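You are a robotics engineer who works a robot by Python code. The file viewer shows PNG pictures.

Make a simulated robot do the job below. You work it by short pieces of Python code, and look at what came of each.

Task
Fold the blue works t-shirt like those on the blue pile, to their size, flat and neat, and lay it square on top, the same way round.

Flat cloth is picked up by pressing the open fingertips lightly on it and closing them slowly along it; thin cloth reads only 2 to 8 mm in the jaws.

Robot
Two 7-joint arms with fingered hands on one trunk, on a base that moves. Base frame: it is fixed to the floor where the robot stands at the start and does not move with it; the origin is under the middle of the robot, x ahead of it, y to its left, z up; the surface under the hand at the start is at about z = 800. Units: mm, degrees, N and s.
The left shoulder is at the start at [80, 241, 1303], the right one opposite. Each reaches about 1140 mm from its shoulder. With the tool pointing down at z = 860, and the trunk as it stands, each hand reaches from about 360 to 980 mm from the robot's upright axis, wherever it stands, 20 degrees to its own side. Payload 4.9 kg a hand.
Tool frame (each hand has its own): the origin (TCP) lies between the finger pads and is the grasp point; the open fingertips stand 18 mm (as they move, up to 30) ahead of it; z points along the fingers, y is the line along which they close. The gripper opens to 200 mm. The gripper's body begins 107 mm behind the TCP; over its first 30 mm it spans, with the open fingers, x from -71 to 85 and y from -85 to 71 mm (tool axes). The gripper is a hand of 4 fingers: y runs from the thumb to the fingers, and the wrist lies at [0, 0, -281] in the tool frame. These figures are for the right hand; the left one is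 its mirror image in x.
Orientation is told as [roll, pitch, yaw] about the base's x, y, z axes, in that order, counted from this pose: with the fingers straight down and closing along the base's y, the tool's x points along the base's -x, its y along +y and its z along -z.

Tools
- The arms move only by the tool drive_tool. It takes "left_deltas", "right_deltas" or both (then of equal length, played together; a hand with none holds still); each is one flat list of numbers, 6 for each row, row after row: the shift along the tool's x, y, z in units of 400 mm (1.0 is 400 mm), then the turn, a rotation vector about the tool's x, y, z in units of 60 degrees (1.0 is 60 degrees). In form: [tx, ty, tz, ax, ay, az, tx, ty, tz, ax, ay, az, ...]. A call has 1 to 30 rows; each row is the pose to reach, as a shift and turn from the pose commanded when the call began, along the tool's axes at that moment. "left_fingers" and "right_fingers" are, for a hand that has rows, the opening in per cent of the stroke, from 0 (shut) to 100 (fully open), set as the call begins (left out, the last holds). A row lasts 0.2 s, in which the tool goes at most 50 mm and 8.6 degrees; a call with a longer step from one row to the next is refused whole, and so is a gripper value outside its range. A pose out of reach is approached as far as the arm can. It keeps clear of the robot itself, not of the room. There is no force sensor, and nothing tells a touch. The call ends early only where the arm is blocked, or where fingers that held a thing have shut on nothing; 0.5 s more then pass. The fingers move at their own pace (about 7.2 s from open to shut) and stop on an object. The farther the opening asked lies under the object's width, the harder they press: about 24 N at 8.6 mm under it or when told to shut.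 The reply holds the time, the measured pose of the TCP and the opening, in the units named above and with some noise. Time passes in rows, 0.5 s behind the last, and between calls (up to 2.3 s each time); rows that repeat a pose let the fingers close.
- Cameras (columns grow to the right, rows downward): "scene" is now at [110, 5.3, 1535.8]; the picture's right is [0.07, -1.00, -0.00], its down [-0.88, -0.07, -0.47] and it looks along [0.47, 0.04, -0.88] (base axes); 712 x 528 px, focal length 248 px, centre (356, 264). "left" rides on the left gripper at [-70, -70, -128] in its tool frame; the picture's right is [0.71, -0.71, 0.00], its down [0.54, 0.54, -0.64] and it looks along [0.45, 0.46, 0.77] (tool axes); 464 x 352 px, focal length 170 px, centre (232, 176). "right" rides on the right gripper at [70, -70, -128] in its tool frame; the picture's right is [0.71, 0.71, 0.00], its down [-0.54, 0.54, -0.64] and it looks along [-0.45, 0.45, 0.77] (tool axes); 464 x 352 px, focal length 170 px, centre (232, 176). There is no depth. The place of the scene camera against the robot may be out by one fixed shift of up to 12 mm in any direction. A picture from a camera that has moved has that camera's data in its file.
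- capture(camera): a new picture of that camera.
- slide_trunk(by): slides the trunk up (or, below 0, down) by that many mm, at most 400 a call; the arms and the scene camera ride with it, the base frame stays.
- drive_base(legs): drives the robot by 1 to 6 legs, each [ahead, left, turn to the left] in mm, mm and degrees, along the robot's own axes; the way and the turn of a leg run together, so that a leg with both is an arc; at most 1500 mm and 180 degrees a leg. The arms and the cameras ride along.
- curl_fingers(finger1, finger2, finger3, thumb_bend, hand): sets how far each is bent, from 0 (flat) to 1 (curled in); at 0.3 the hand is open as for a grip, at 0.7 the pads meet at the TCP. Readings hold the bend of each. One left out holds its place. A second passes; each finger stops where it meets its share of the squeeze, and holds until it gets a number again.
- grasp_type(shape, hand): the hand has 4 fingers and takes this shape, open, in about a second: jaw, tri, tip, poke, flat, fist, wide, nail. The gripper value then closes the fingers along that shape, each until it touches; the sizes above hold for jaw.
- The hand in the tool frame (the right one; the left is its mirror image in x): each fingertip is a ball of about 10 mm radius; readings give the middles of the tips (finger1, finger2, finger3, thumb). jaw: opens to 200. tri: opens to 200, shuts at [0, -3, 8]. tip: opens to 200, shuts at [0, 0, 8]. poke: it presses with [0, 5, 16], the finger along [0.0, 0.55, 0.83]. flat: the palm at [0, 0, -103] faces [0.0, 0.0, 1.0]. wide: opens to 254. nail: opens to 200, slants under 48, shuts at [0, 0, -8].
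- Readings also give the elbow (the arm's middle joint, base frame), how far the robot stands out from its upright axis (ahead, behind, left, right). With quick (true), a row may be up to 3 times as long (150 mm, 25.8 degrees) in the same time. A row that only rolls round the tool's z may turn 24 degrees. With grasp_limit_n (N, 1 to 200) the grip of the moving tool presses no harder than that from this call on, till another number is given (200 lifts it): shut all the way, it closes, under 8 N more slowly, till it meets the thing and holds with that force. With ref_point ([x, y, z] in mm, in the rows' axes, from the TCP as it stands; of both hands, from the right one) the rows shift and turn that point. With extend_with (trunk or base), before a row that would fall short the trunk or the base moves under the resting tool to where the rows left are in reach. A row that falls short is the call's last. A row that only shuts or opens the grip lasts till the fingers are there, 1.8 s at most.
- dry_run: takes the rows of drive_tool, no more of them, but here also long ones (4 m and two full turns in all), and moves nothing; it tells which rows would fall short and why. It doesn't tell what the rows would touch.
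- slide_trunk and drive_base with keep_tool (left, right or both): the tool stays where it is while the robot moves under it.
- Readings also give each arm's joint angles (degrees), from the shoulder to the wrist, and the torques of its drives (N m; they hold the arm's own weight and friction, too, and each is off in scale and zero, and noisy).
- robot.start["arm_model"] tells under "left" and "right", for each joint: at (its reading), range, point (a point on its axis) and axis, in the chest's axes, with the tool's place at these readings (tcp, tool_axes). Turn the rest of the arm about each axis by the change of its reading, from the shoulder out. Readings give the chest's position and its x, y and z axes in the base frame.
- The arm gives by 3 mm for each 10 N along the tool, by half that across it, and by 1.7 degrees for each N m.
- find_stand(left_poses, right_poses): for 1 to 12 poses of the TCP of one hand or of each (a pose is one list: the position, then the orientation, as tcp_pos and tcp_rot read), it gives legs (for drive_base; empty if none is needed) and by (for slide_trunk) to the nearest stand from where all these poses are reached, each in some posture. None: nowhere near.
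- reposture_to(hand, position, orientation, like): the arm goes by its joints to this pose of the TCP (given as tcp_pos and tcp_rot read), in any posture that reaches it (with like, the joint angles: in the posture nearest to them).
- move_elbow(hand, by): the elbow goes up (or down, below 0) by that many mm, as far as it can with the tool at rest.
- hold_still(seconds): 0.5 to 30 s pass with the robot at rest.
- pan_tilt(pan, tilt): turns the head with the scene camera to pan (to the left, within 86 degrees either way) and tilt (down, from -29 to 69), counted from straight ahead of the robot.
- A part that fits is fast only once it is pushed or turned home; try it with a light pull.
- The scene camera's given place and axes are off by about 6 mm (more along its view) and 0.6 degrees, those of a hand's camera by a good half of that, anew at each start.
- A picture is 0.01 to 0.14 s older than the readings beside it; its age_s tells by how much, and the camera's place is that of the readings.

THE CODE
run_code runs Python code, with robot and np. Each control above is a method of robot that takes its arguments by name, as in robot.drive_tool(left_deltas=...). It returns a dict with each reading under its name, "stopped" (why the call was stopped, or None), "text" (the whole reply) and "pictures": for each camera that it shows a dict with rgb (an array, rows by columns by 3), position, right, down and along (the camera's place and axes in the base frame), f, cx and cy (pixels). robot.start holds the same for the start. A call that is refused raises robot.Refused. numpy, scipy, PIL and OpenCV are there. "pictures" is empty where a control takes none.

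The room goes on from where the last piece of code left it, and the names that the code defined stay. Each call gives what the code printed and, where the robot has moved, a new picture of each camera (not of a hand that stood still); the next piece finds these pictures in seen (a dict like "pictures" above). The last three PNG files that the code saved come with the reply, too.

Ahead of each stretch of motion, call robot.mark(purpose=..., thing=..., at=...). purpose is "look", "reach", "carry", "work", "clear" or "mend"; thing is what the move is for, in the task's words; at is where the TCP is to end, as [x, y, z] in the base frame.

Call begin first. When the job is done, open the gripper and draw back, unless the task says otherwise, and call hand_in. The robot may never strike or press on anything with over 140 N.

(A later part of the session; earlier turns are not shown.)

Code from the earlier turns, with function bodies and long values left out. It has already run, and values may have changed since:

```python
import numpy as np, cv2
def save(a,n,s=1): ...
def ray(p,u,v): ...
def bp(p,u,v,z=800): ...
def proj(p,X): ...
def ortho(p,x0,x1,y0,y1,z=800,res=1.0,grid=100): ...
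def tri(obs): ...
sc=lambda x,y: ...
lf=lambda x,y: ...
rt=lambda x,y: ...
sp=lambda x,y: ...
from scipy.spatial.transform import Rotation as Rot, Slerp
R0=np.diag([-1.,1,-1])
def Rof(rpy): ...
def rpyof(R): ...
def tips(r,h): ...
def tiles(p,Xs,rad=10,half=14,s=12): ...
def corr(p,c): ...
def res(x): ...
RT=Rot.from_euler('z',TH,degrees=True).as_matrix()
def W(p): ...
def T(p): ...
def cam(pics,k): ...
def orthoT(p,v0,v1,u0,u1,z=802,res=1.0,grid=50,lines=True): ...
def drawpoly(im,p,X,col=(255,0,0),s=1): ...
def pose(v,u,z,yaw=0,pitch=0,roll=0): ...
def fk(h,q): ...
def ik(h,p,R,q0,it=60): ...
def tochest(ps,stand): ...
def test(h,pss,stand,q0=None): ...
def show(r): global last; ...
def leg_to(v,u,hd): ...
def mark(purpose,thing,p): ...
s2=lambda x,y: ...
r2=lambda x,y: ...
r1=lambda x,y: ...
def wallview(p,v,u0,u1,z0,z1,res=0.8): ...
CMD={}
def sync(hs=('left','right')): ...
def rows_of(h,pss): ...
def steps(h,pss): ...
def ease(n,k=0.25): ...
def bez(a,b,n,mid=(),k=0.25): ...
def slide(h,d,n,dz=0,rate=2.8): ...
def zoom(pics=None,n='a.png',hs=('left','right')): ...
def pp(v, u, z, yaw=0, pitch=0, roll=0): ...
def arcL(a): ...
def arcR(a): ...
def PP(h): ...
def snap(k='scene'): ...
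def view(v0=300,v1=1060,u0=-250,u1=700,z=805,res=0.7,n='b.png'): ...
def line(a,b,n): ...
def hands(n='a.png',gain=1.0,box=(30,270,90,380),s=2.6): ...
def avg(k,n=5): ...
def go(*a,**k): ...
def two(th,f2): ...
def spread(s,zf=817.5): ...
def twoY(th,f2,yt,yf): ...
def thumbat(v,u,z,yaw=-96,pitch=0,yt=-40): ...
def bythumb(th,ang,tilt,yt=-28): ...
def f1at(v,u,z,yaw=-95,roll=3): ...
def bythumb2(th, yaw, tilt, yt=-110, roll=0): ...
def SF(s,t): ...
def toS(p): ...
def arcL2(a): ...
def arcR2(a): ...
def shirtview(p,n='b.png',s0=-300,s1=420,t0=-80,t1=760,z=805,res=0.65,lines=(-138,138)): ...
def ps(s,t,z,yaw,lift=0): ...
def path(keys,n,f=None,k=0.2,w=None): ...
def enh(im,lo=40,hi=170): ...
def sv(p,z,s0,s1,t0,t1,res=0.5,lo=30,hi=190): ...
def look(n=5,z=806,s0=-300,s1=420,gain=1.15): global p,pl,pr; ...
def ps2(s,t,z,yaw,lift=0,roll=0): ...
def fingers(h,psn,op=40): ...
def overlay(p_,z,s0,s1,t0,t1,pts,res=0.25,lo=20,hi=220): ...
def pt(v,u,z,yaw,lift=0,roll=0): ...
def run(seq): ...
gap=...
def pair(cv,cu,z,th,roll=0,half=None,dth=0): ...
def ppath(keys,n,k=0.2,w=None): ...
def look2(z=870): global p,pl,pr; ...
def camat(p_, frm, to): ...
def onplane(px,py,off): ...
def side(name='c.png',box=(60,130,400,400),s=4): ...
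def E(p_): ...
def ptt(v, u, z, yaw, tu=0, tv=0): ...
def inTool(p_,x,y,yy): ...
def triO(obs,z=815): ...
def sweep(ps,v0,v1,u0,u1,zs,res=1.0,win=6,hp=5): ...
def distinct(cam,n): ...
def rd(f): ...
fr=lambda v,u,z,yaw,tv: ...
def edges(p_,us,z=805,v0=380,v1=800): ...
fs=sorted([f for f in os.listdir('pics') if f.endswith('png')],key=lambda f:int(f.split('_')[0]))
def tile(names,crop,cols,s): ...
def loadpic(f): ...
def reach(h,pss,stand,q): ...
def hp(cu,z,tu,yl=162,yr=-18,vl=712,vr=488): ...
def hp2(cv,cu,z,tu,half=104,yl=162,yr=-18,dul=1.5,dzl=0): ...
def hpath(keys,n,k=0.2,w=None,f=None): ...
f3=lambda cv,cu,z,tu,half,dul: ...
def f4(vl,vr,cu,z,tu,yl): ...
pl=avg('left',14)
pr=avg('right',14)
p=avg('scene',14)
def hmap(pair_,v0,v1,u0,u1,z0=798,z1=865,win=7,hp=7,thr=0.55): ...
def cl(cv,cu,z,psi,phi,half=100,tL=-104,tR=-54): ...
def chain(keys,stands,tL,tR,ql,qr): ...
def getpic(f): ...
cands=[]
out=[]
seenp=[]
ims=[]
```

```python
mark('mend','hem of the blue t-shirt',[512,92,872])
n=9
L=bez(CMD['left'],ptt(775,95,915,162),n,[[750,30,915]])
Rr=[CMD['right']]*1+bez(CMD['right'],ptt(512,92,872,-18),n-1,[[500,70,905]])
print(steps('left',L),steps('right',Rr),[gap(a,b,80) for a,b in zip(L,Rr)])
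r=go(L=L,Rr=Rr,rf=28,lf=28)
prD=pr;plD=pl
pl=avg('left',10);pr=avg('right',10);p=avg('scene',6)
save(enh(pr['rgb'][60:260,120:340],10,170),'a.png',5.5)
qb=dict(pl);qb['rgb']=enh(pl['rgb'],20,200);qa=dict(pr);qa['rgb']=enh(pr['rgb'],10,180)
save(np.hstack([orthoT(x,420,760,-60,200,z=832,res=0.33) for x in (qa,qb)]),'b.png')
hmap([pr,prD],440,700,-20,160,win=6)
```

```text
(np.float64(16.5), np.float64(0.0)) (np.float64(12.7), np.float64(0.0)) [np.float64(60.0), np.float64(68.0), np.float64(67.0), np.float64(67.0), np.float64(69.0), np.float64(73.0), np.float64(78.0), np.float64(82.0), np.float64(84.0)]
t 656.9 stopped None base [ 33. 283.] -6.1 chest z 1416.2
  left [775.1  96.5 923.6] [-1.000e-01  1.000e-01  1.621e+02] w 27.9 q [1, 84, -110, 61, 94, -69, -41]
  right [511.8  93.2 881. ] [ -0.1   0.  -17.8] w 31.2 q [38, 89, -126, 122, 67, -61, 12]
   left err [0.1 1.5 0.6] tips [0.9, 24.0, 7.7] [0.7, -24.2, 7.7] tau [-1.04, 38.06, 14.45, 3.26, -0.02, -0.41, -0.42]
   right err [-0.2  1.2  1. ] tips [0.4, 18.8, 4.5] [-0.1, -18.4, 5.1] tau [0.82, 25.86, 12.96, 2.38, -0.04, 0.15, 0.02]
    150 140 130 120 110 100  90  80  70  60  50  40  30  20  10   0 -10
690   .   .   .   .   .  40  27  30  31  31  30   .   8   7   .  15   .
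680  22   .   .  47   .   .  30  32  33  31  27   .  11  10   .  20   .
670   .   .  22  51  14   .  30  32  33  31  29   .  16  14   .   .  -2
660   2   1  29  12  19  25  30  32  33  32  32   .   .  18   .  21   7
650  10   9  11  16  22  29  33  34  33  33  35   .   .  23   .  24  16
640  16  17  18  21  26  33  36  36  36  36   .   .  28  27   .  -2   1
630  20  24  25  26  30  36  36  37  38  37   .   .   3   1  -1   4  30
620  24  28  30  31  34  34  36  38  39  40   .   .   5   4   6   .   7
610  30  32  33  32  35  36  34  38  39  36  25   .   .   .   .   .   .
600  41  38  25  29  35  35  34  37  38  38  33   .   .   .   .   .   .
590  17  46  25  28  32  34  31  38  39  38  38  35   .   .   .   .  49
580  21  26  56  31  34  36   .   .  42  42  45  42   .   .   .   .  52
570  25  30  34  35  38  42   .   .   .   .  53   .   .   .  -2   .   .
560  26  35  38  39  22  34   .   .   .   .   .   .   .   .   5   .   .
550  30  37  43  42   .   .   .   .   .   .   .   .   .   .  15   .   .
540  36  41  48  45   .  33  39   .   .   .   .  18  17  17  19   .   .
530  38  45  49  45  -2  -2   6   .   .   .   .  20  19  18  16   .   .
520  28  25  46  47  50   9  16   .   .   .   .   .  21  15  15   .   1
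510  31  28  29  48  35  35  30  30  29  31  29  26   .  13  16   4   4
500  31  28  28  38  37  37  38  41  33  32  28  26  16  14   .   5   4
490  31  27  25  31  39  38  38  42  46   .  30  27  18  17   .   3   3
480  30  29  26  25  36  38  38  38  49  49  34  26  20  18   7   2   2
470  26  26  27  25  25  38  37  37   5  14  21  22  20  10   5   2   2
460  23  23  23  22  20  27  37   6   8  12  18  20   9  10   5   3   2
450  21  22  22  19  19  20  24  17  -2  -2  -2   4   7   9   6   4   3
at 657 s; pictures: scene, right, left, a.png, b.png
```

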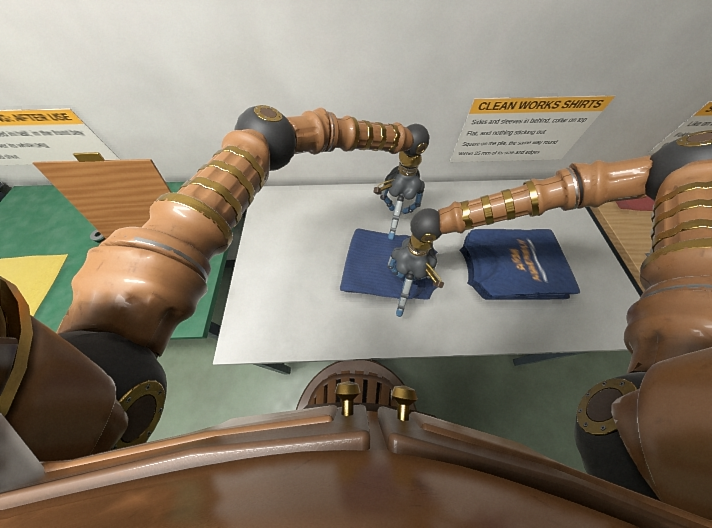

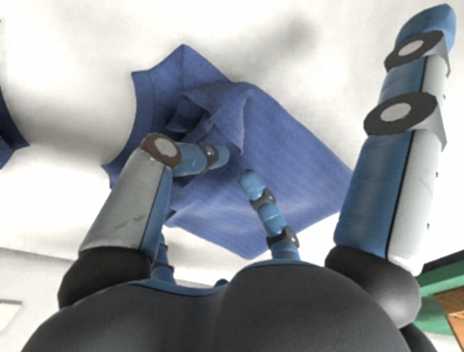

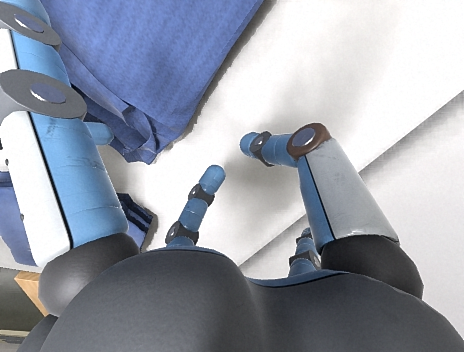

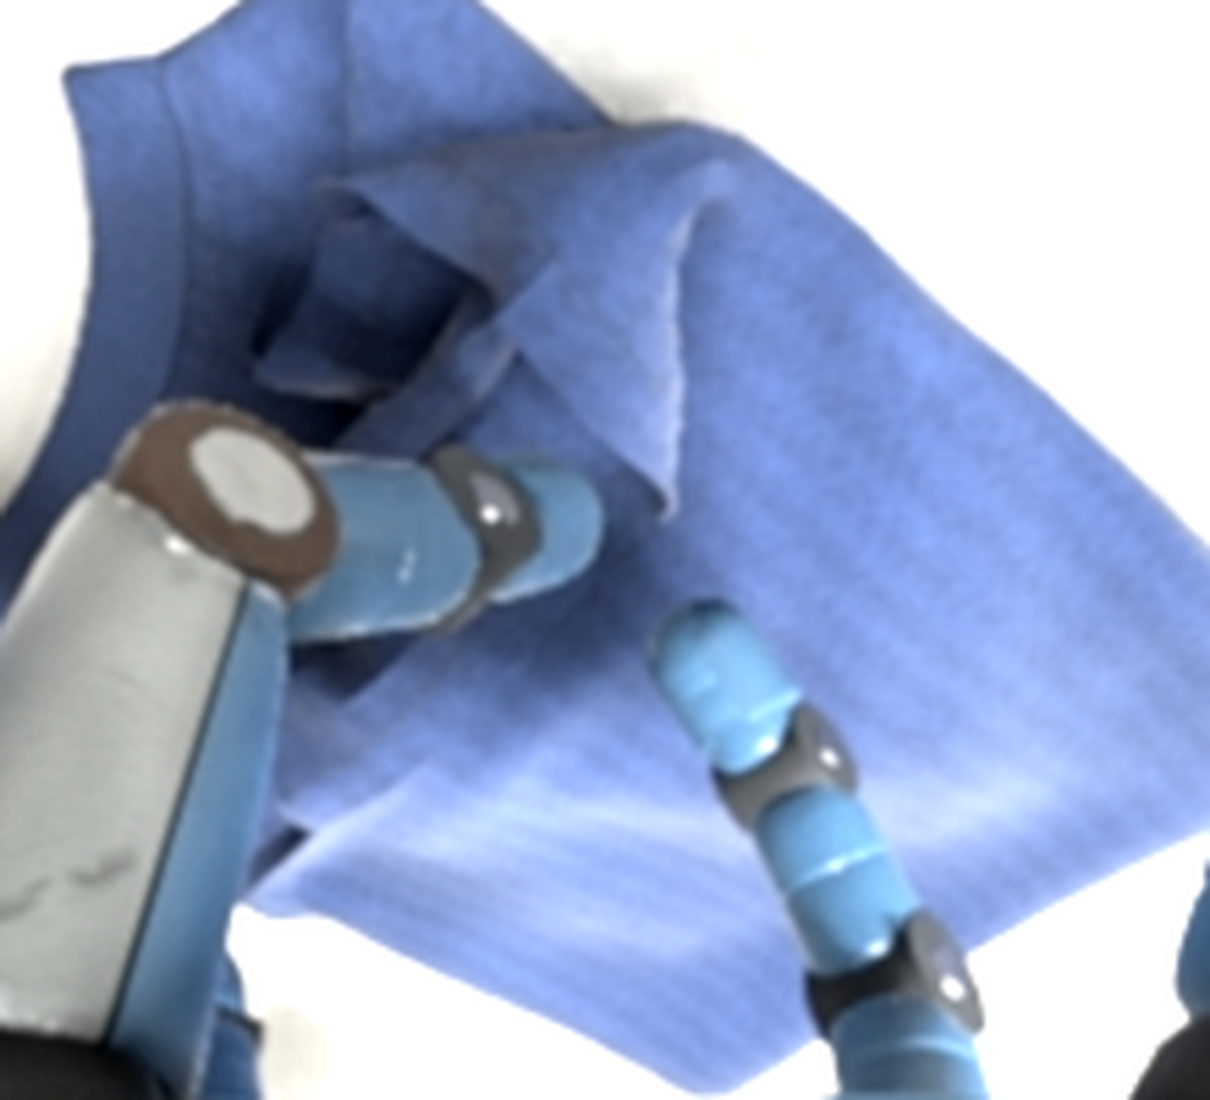

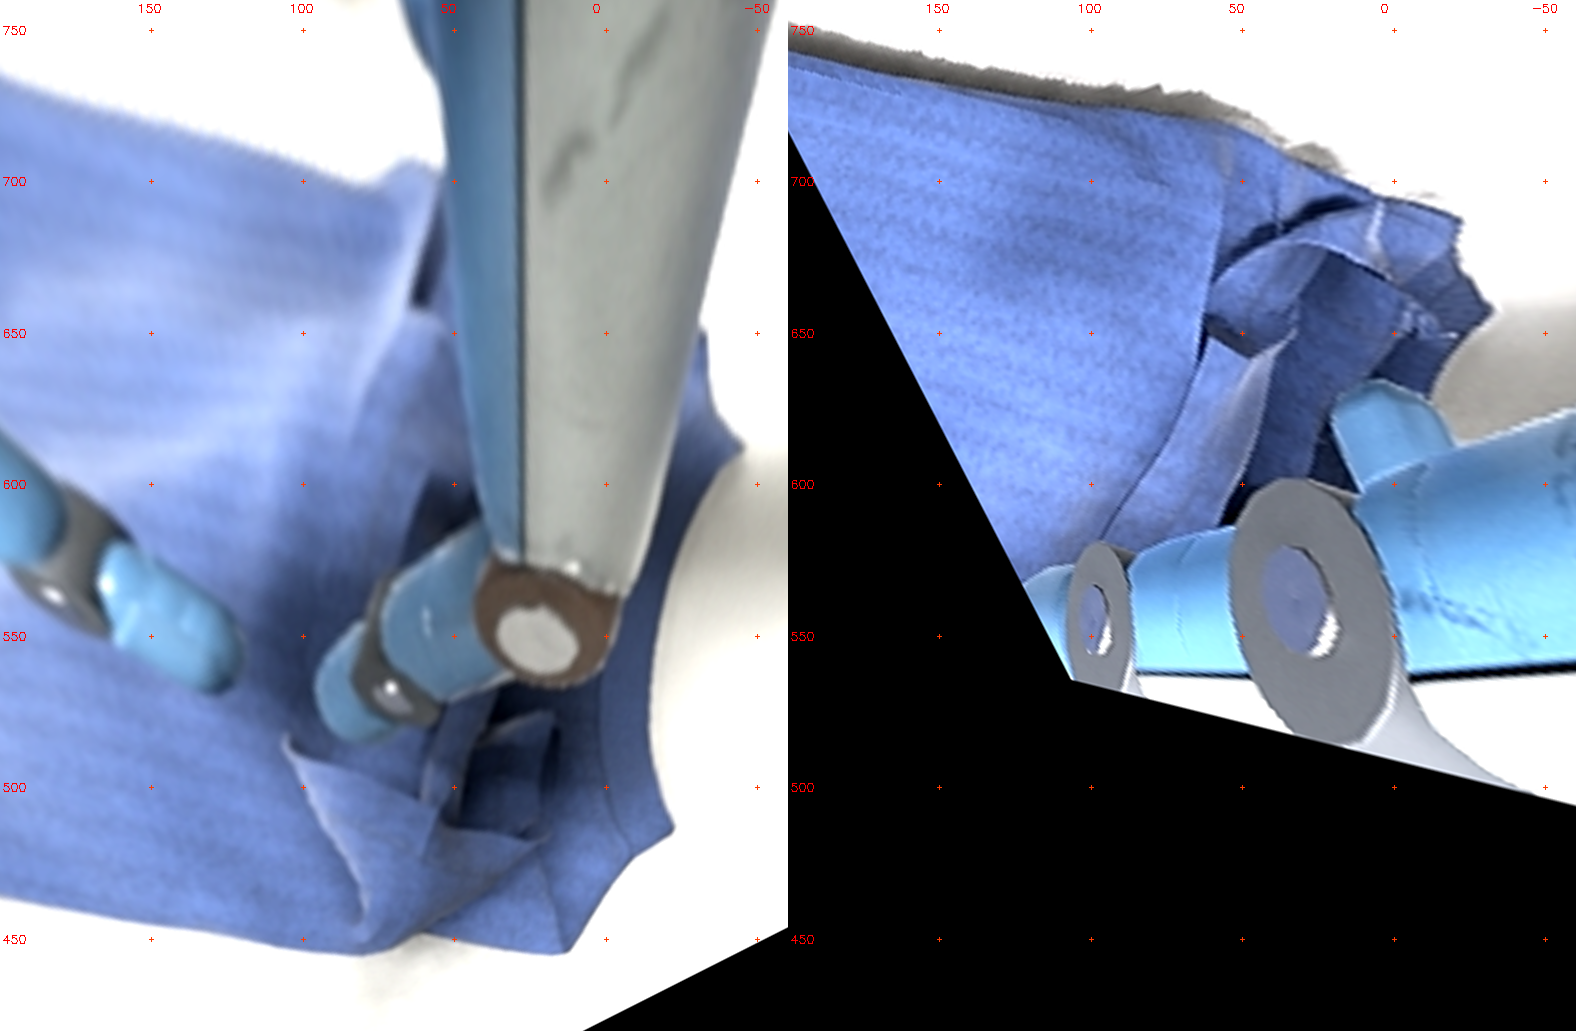

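```python
mark('mend','hem of the blue t-shirt',[503,92,836])
r=go(Rr=path([[512,92,872,-18],[504,92,855,-18],[503,92,836,-18]],5,f=pt))
r=go(Rr=[CMD['right']]*3,rf=0)
r=go(Rr=path([[503,92,836,-18],[502,80,856,-18],[500,55,866,-18]],6,f=pt))
pl=avg('left',4);pr=avg('right',6);p=avg('scene',6)
save(enh(pr['rgb'][40:260,100:340],10,170),'a.png',5)
save(enh(pl['rgb'][0:180,20:240],20,200),'b.png',5)
save(enh(p['rgb'][210:320,330:460],10,170),'c.png',8)
```

```text
t 658.2 stopped None base [ 33. 283.] -5.9 chest z 1416.2
  left [775.3  96.3 923.1] [-2.000e-01  1.000e-01  1.621e+02] w 27.9 q [1, 83, -110, 61, 94, -69, -41]
  right [503.   93.4 844.2] [ -0.1   0.  -17.8] w 28.5 q [38, 85, -129, 120, 63, -60, 13]
   left err [0.3 1.3 0.1] tips [0.9, 24.0, 7.7] [0.7, -24.2, 7.7] tau [-0.24, 39.18, 13.86, 2.0, -0.12, -0.28, -0.42]
   right err [-0.   1.4  0.2] tips [-0.3, 23.1, 8.5] [-0.3, -24.0, 8.2] tau [0.81, 25.24, 12.58, 3.52, -0.12, 0.1, -0.05]
t 660.9 stopped None base [ 33. 283.] -5.9 chest z 1416.2
  left [775.3  96.3 923.1] [-2.000e-01  1.000e-01  1.621e+02] w 27.9 q [1, 83, -110, 61, 94, -69, -41]
  right [503.   93.4 844.7] [  0.    0.  -17.8] w 0.0 q [38, 85, -129, 120, 63, -60, 13]
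   left err [0.3 1.3 0.1] tips [0.9, 24.0, 7.7] [0.7, -24.2, 7.7] tau [-0.73, 39.3, 14.16, 2.13, -0.03, -0.3, -0.32]
   right err [-0.   1.4  0.7] tips [-0.4, 10.2, 11.7] [-0.5, -3.7, 9.2] tau [-0.39, 24.02, 12.96, 3.33, 0.08, 0.12, -0.08]
t 662.8 stopped None base [ 33. 283.] -5.9 chest z 1416.2
  left [775.3  96.3 923.1] [-1.000e-01  1.000e-01  1.621e+02] w 27.9 q [1, 83, -110, 61, 94, -69, -41]
  right [499.4  56.4 874.4] [  0.    0.  -17.8] w 0.0 q [42, 90, -129, 123, 65, -59, 10]
   left err [0.3 1.3 0.1] tips [0.9, 24.0, 7.7] [0.7, -24.2, 7.7] tau [-0.66, 38.96, 14.29, 1.91, -0.05, -0.32, -0.31]
   right err [-0.6  1.4  0.4] tips [0.2, 8.6, 8.7] [0.0, -8.3, 8.5] tau [-0.24, 23.84, 12.4, 2.28, 0.12, -0.06, -0.05]
at 663 s; pictures: scene, right, a.png, b.png, c.png
```

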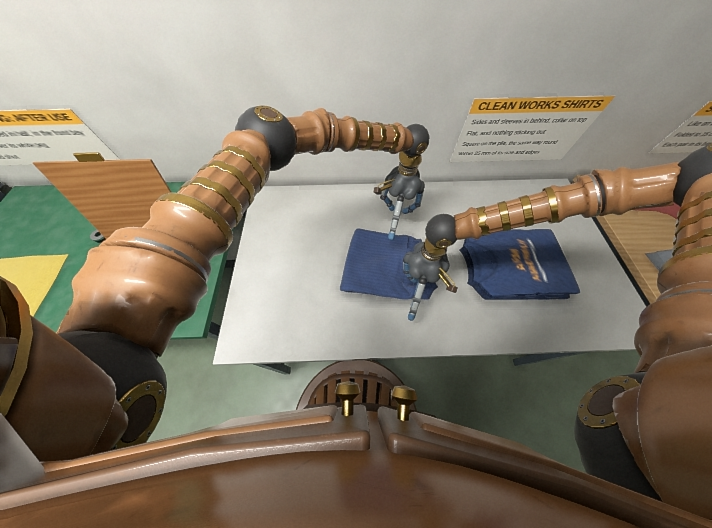

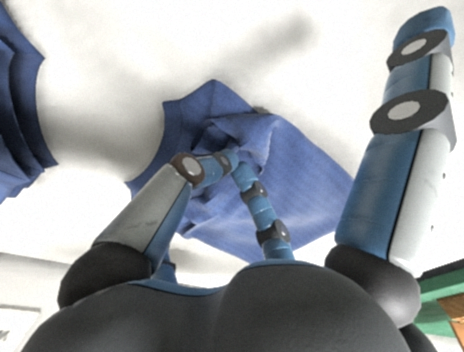

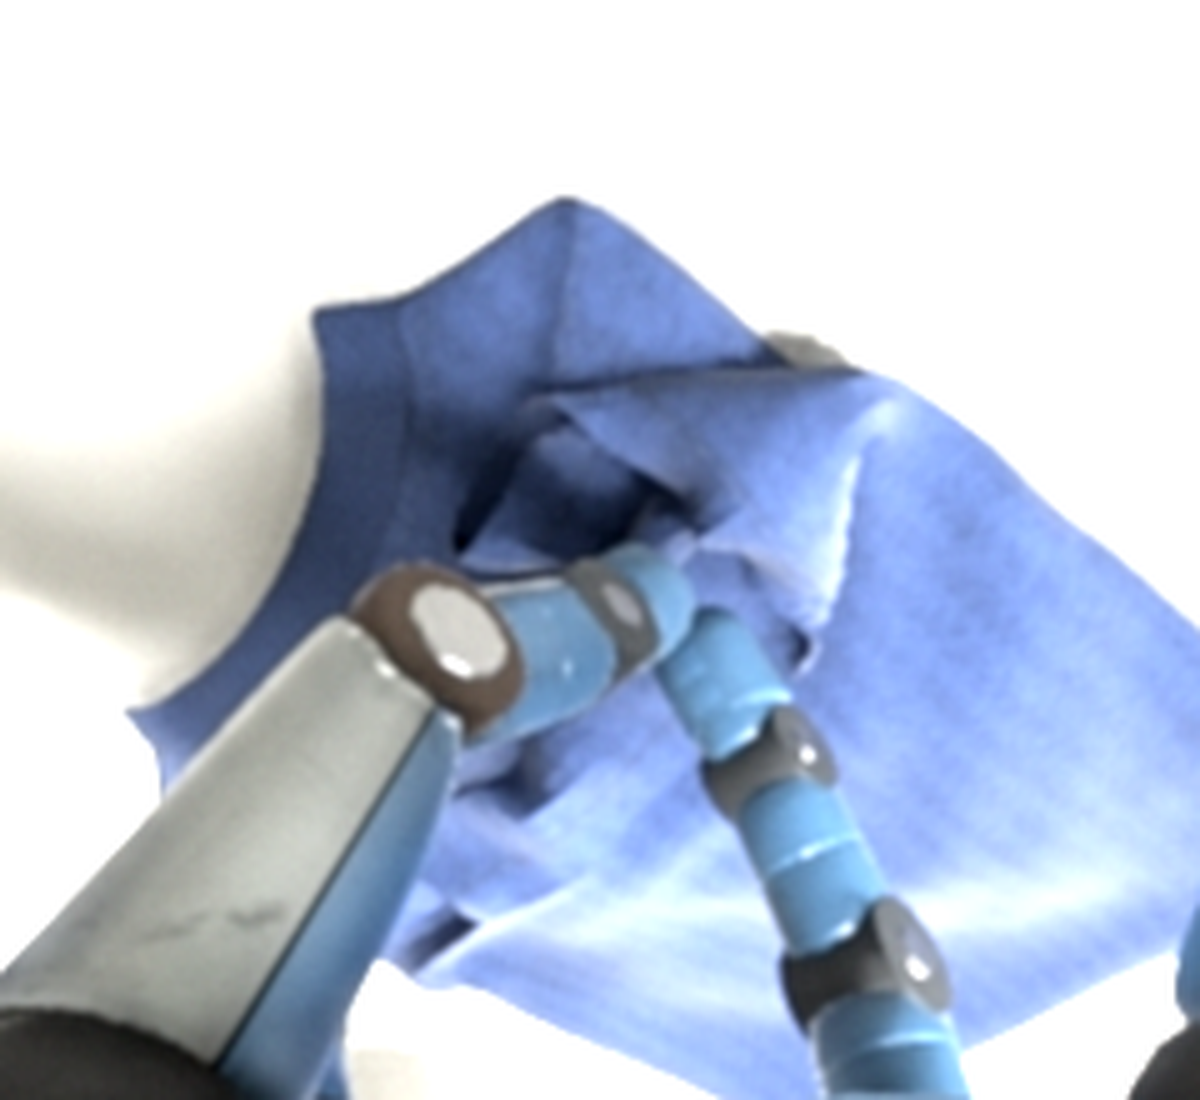

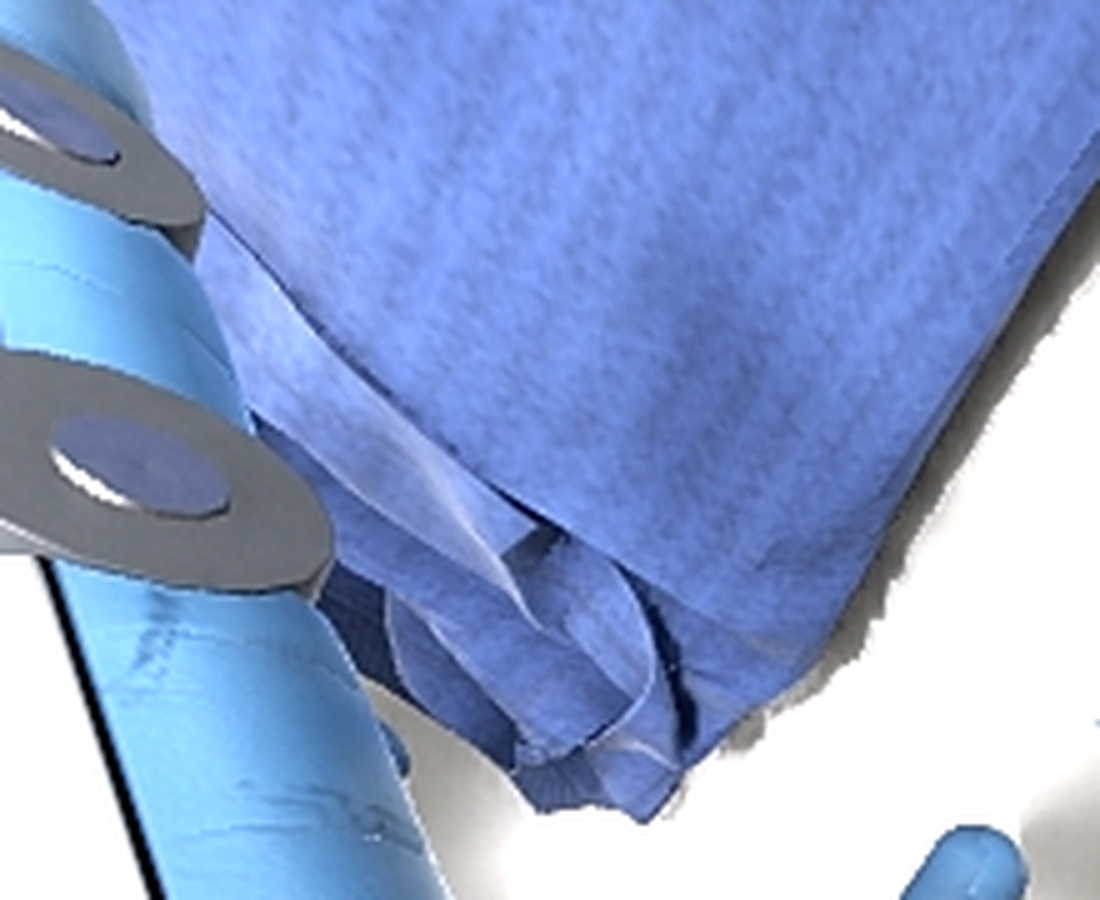

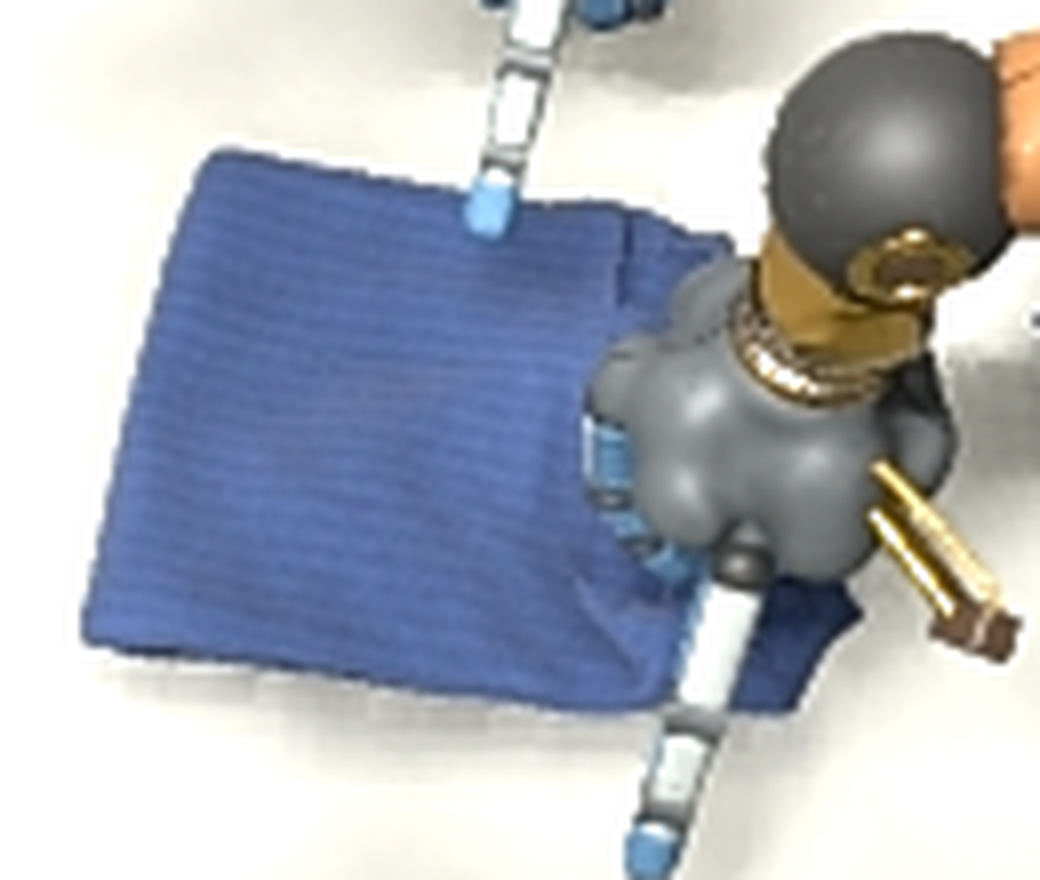

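```python
pr=avg('right',8);pl=avg('left',8);p=avg('scene',10)
P={}
P['ncollar']=T(bp(pr,100+315/5,40+314/5,802.5));P['fcollar']=T(bp(pr,100+128/5,40+710/5,802.5));P['nsh']=T(bp(pr,100+568/5,40+197/5,805))
P['fsh']=T(bp(pl,20+643/5,825/5,804));P['fcollarL']=T(bp(pl,20+540/5,815/5,802.5))
P['nfold']=T(bp(p,330+85/8,210+640/8,812));P['ffold']=T(bp(p,330+212/8,210+148/8,820))
for k in P: print(k,P[k].round())
q=dict(p);q['rgb']=enh(p['rgb'],15,230)
save(orthoT(q,200,800,-250,450,z=801,res=0.6),'a.png')
print([T(bp(p,x,y,800.7)).round() for x,y in ((215,363),(420,359),(620,351))])
```

```text
ncollar [497. -33. 802.]
fcollar [643. -59. 802.]
nsh [450.   8. 805.]
fsh [682. -48. 804.]
fcollarL [648. -62. 802.]
nfold [497. 325. 812.]
ffold [765. 258. 820.]
[array([263., 731., 801.]), array([253.,  70., 801.]), array([ 255., -586.,  801.])]
at 663 s; pictures: a.png
```

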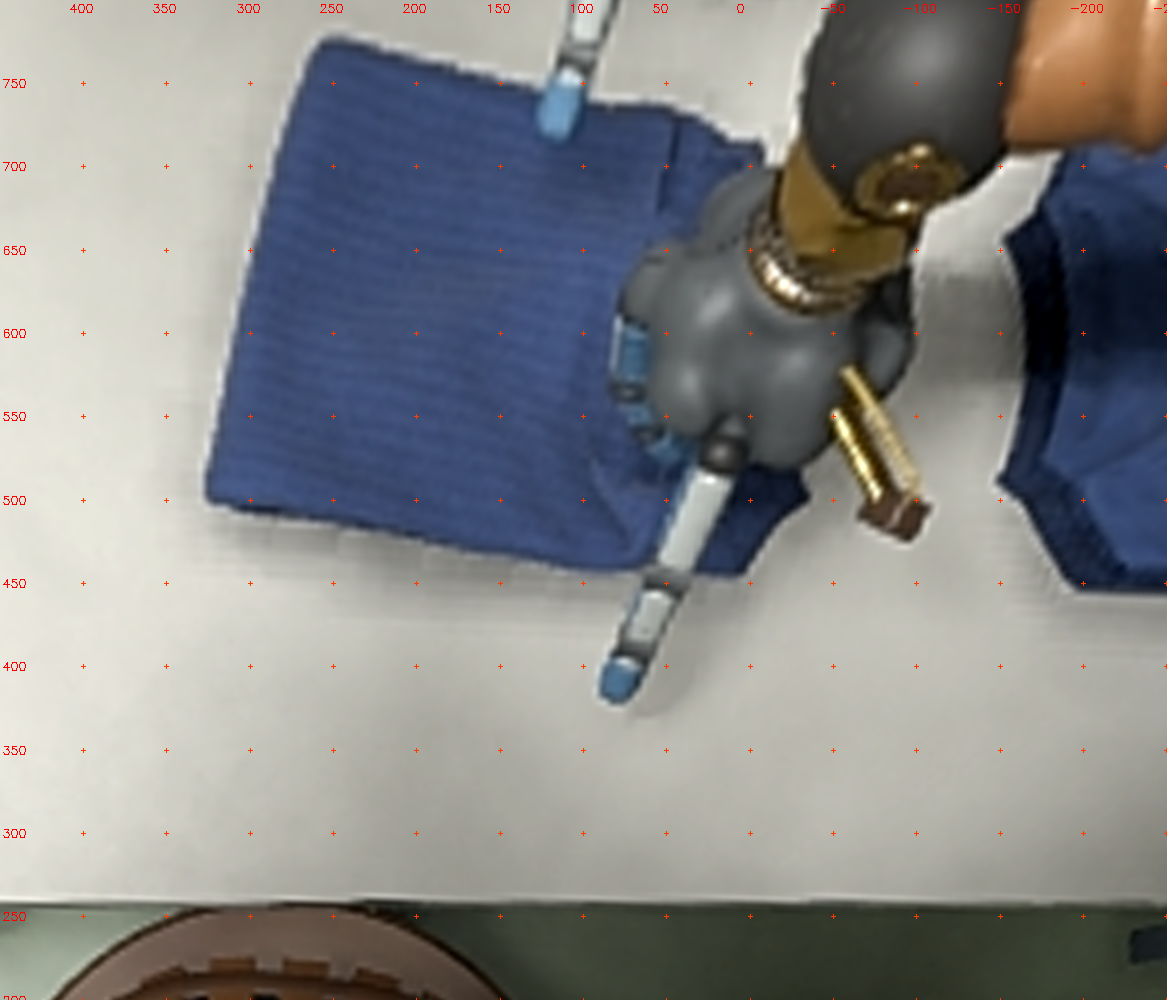

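```python
mark('reach','folded blue t-shirt',[608,160,880])
r=show(robot.drive_base(legs=[leg_to(-190,120,0)]));sync()
r=show(robot.grasp_type(shape='jaw',hand='right'));print(r['right_fingertips'])
n=20
L=bez(CMD['left'],ptt(400,470,950,200),n,[[560,300,1000]])
Rr=[CMD['right']]*4+bez(CMD['right'],pt(608,160,875,32),n-4,[[450,0,930],[590,140,920]])
print(steps('left',L),steps('right',Rr),[int(gap(a,b,200)) for a,b in zip(L,Rr)])
go(L=L,Rr=Rr,dry=True)
```

```text
t 665.3 stopped None base [-195.  120.] -0.4 chest z 1416.3
  left [559.7   8.  923.7] [-2.00e-01  1.00e-01  1.68e+02] w 27.9 q [1, 83, -110, 61, 94, -69, -41]
  right [289.6 -59.7 874.6] [  0.   -0.1 -12. ] w 0.0 q [42, 90, -129, 124, 65, -59, 10]
t 666.2 stopped None base [-195.  121.] -0.4 chest z 1416.2
  left [560.8   9.1 923.1] [-2.000e-01  1.000e-01  1.681e+02] w 27.9 q [1, 83, -110, 61, 94, -69, -41]
  right [290.5 -58.8 874.3] [  0.   0. -12.] w 194.3 q [42, 90, -129, 123, 65, -59, 10]
[[111.0, -0.3, 8.1], [-0.5, 103.3, 13.0], [-110.4, 0.2, 8.0], [0.2, -106.9, 10.1]]
(np.float64(31.7), np.float64(2.0)) (np.float64(31.2), np.float64(3.4)) [109, 112, 117, 128, 138, 142, 142, 137, 135, 139, 126, 113, 105, 104, 112, 127, 143, 158, 170, 176]
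[(np.float64(31.7), np.float64(2.0)), (np.float64(31.2), np.float64(3.4))]
every row is in reach
left fingertips at the last pose, as now bent (base frame): [[403.0, 291.0, 971.0], [548.0, 261.0, 949.0], [692.0, 280.0, 967.0], [550.0, 309.0, 949.0]]
right fingertips at the last pose, as now bent (base frame): [[515.0, -100.0, 875.0], [607.0, 20.0, 871.0], [733.0, -63.0, 875.0], [642.0, -187.0, 873.0]]
at 666 s; pictures: scene, right, left
```

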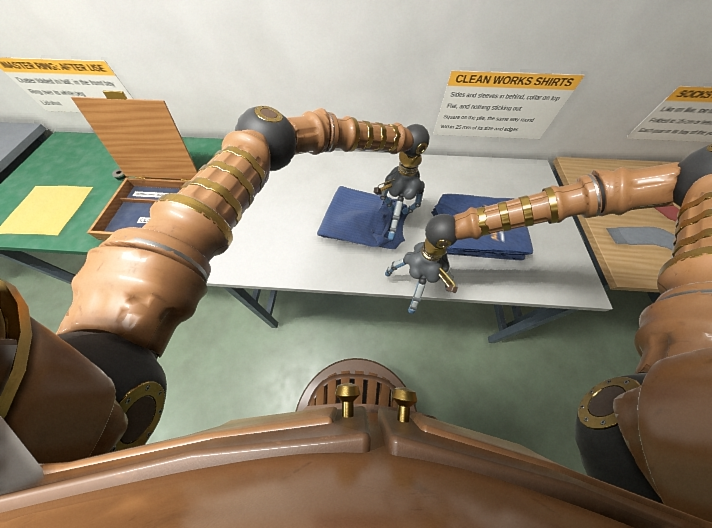

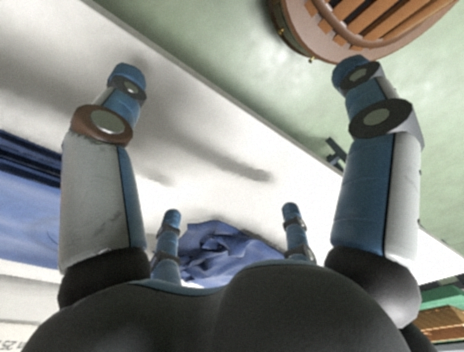

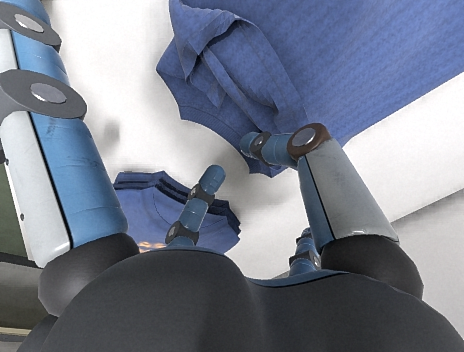

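```python
plE=avg('left',10)
qb=dict(plE);qb['rgb']=enh(plE['rgb'],20,200)
save(orthoT(qb,420,740,-90,180,z=812,res=0.3),'c.png')
r=go(L=L,Rr=Rr,lf=90)
print(r['right_fingertips'])
mark('reach','folded blue t-shirt',[608,160,824])
r=go(Rr=bez(CMD['right'],pt(608,160,824,32),6,k=0.35))
print(r['right_fingertips'])
p=avg('scene',6);pr=avg('right',4)
save(enh(p['rgb'][150:320,270:480],10,190),'a.png',6)
save(enh(pr['rgb'],10,190),'b.png',2)
```

```text
t 671.5 stopped None base [-195.  121.] -0.4 chest z 1415.6
  left [400.4 471.6 957.2] [   0.2    0.  -159.8] w 89.9 q [60, 97, -119, 112, 85, -60, -17]
  right [608.3 161.7 882.8] [ 0.1  0.1 31.9] w 199.5 q [3, 80, -111, 52, 96, -67, -73]
   left err [ 0.4  1.6 -0.8] tips [0.1, 54.8, 8.3] [-0.2, -54.7, 7.7] tau [-1.04, 29.04, 15.36, 3.52, -0.07, -0.34, -0.32]
   right err [ 0.3  1.7 -0.2] tips [0.1, 109.4, 8.0] [-0.2, -110.6, 7.6] tau [0.64, 37.78, 12.0, -2.79, -0.09, 0.03, -0.18]
[[111.0, -0.3, 8.1], [0.1, 109.4, 8.0], [-110.4, 0.2, 8.0], [-0.2, -110.6, 7.6]]
t 672.9 stopped None base [-195.  121.] -0.4 chest z 1416.6
  left [400.4 471.9 957.2] [   0.2    0.  -159.8] w 89.9 q [60, 97, -119, 112, 85, -60, -17]
  right [608.9 161.6 832.2] [ 0.1  0.2 31.9] w 199.5 q [0, 76, -112, 44, 96, -64, -76]
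   left err [ 0.4  1.9 -0.8] tips [0.1, 54.8, 8.3] [-0.2, -54.7, 7.7] tau [-1.23, 29.62, 15.37, 4.12, -0.11, -0.32, -0.38]
   right err [0.9 1.6 0.2] tips [0.1, 109.4, 8.0] [-0.2, -110.6, 7.6] tau [0.85, 37.61, 10.1, -2.58, 0.05, 0.18, -0.1]
[[111.0, -0.3, 8.1], [0.1, 109.4, 8.0], [-110.4, 0.2, 8.0], [-0.2, -110.6, 7.6]]
at 673 s; pictures: scene, right, left, c.png, a.png, b.png
```

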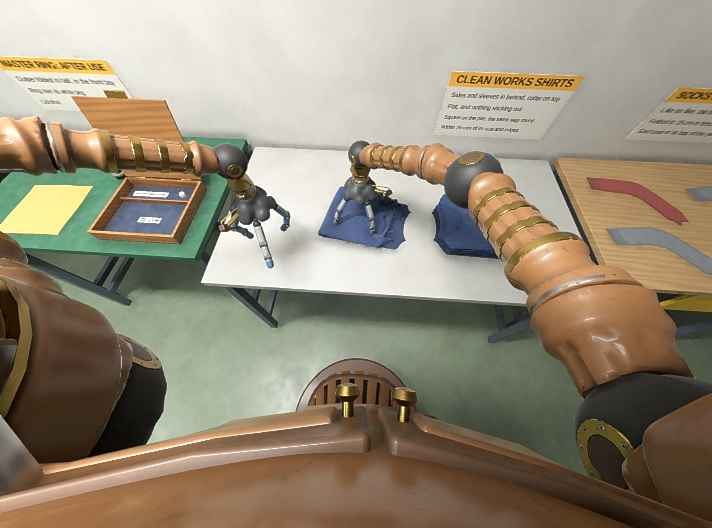

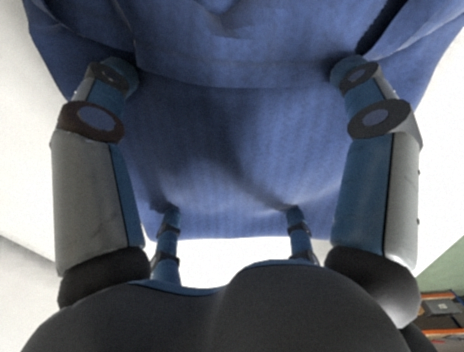

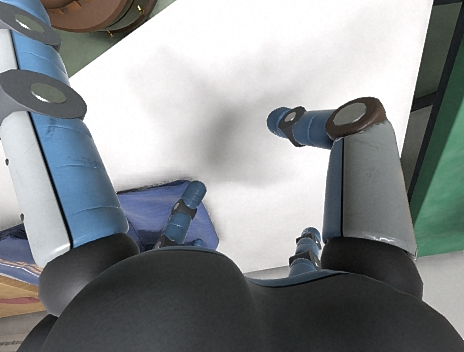

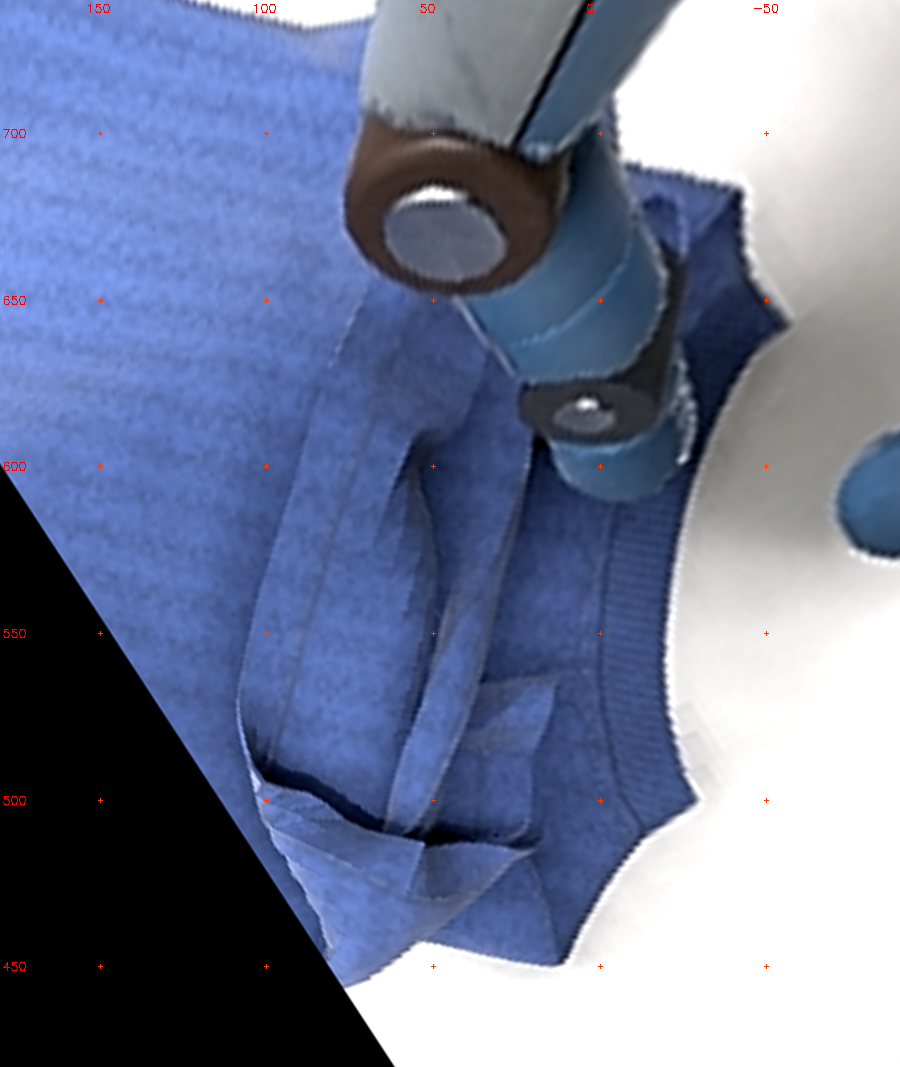

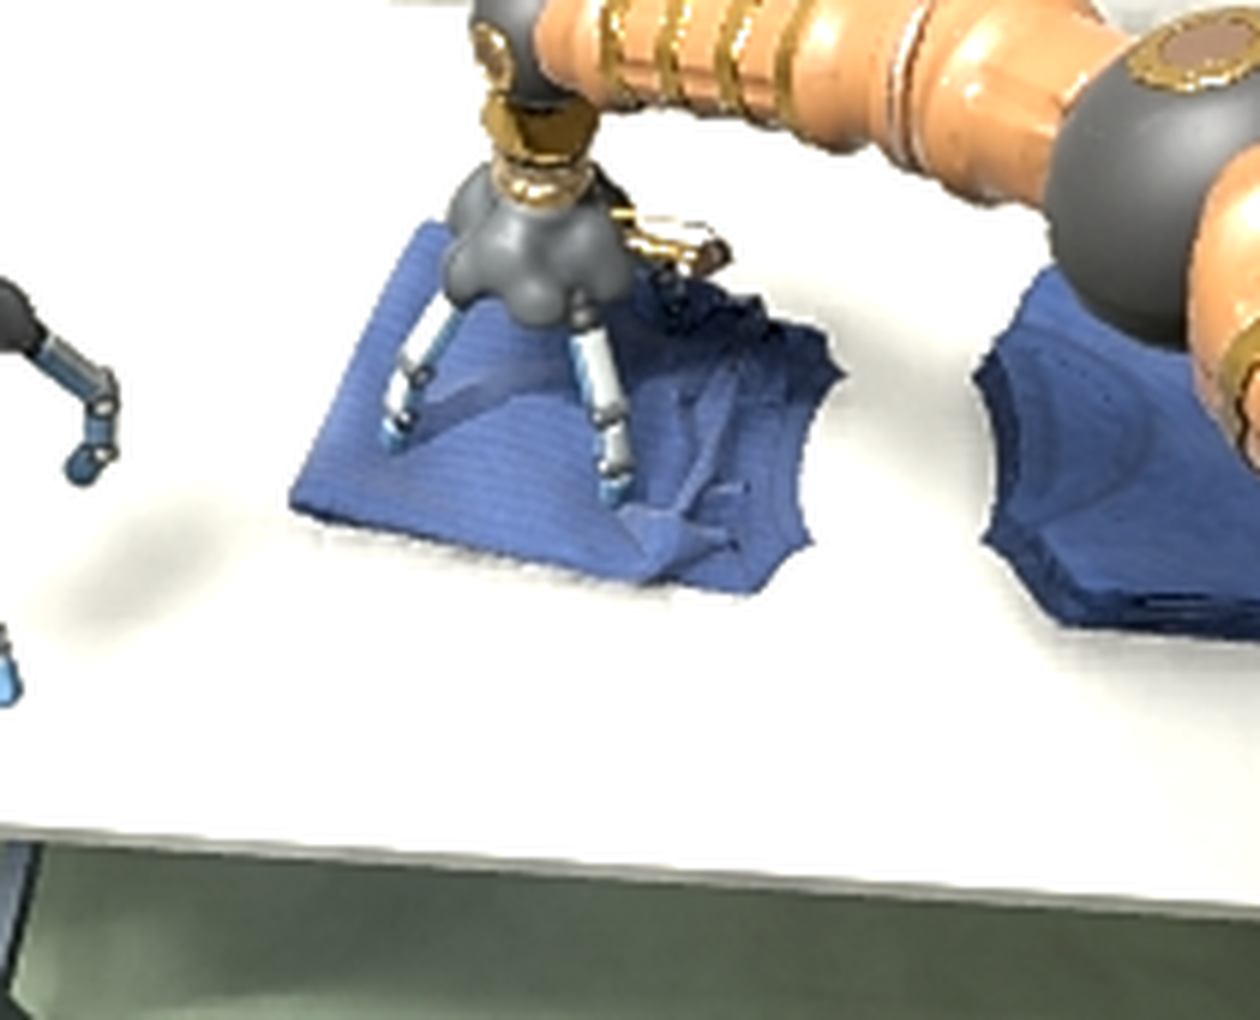

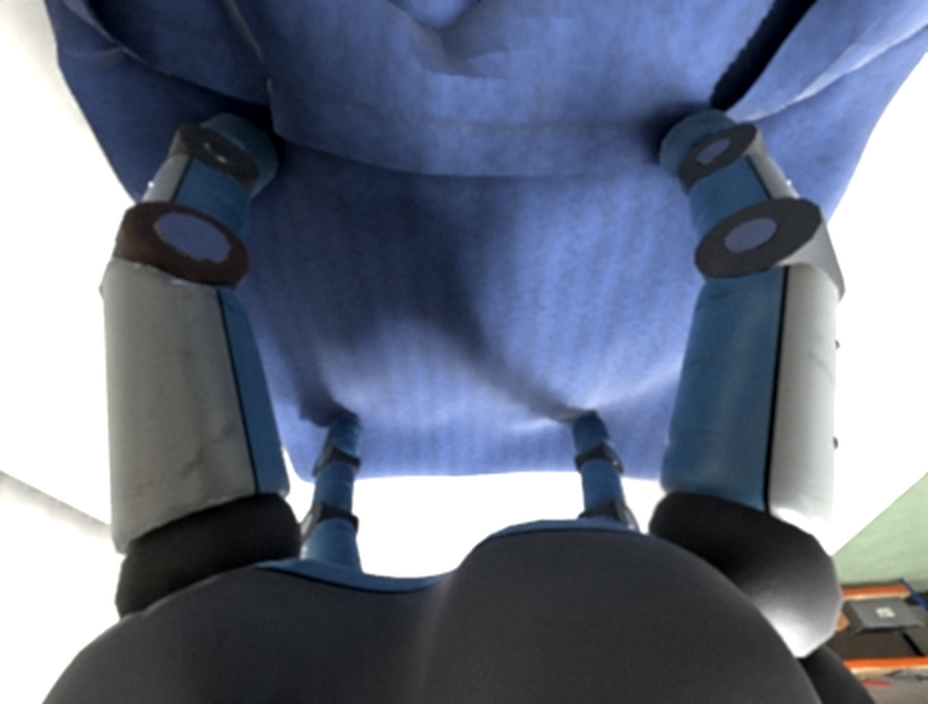

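```python
mark('carry','folded blue t-shirt',[420,122,823])
Rr=path([[608,160,823.5,32],[540,150,823,-12],[420,122,823,-45]],22,f=pt);print(steps('right',Rr))
r=go(Rr=Rr)
p=avg('scene',8);pr=avg('right',4)
save(enh(p['rgb'][170:340,270:480],10,190),'a.png',6)
q=dict(p);q['rgb']=enh(p['rgb'],15,230)
save(orthoT(q,150,620,-150,400,z=805,res=0.5),'b.png')
```

```text
(np.float64(14.9), np.float64(5.0))
t 678.1 stopped None base [-195.  121.] -0.4 chest z 1415.6
  left [400.  472.  956.8] [   0.2    0.  -159.8] w 89.9 q [60, 97, -119, 112, 85, -60, -17]
  right [420.6 123.6 831.7] [ -0.3   0.2 -45. ] w 199.7 q [16, 84, -124, 92, 82, -57, 35]
   left err [-0.   2.  -1.2] tips [0.1, 54.8, 8.3] [-0.2, -54.7, 7.7] tau [-0.5, 29.08, 16.43, 4.03, 0.02, -0.31, -0.41]
   right err [0.6 1.6 0.7] tips [0.0, 109.7, 8.1] [-0.3, -109.1, 7.6] tau [-0.25, 29.44, 13.44, -0.21, 0.32, -0.11, -0.08]
at 679 s; pictures: scene, right, a.png, b.png
```

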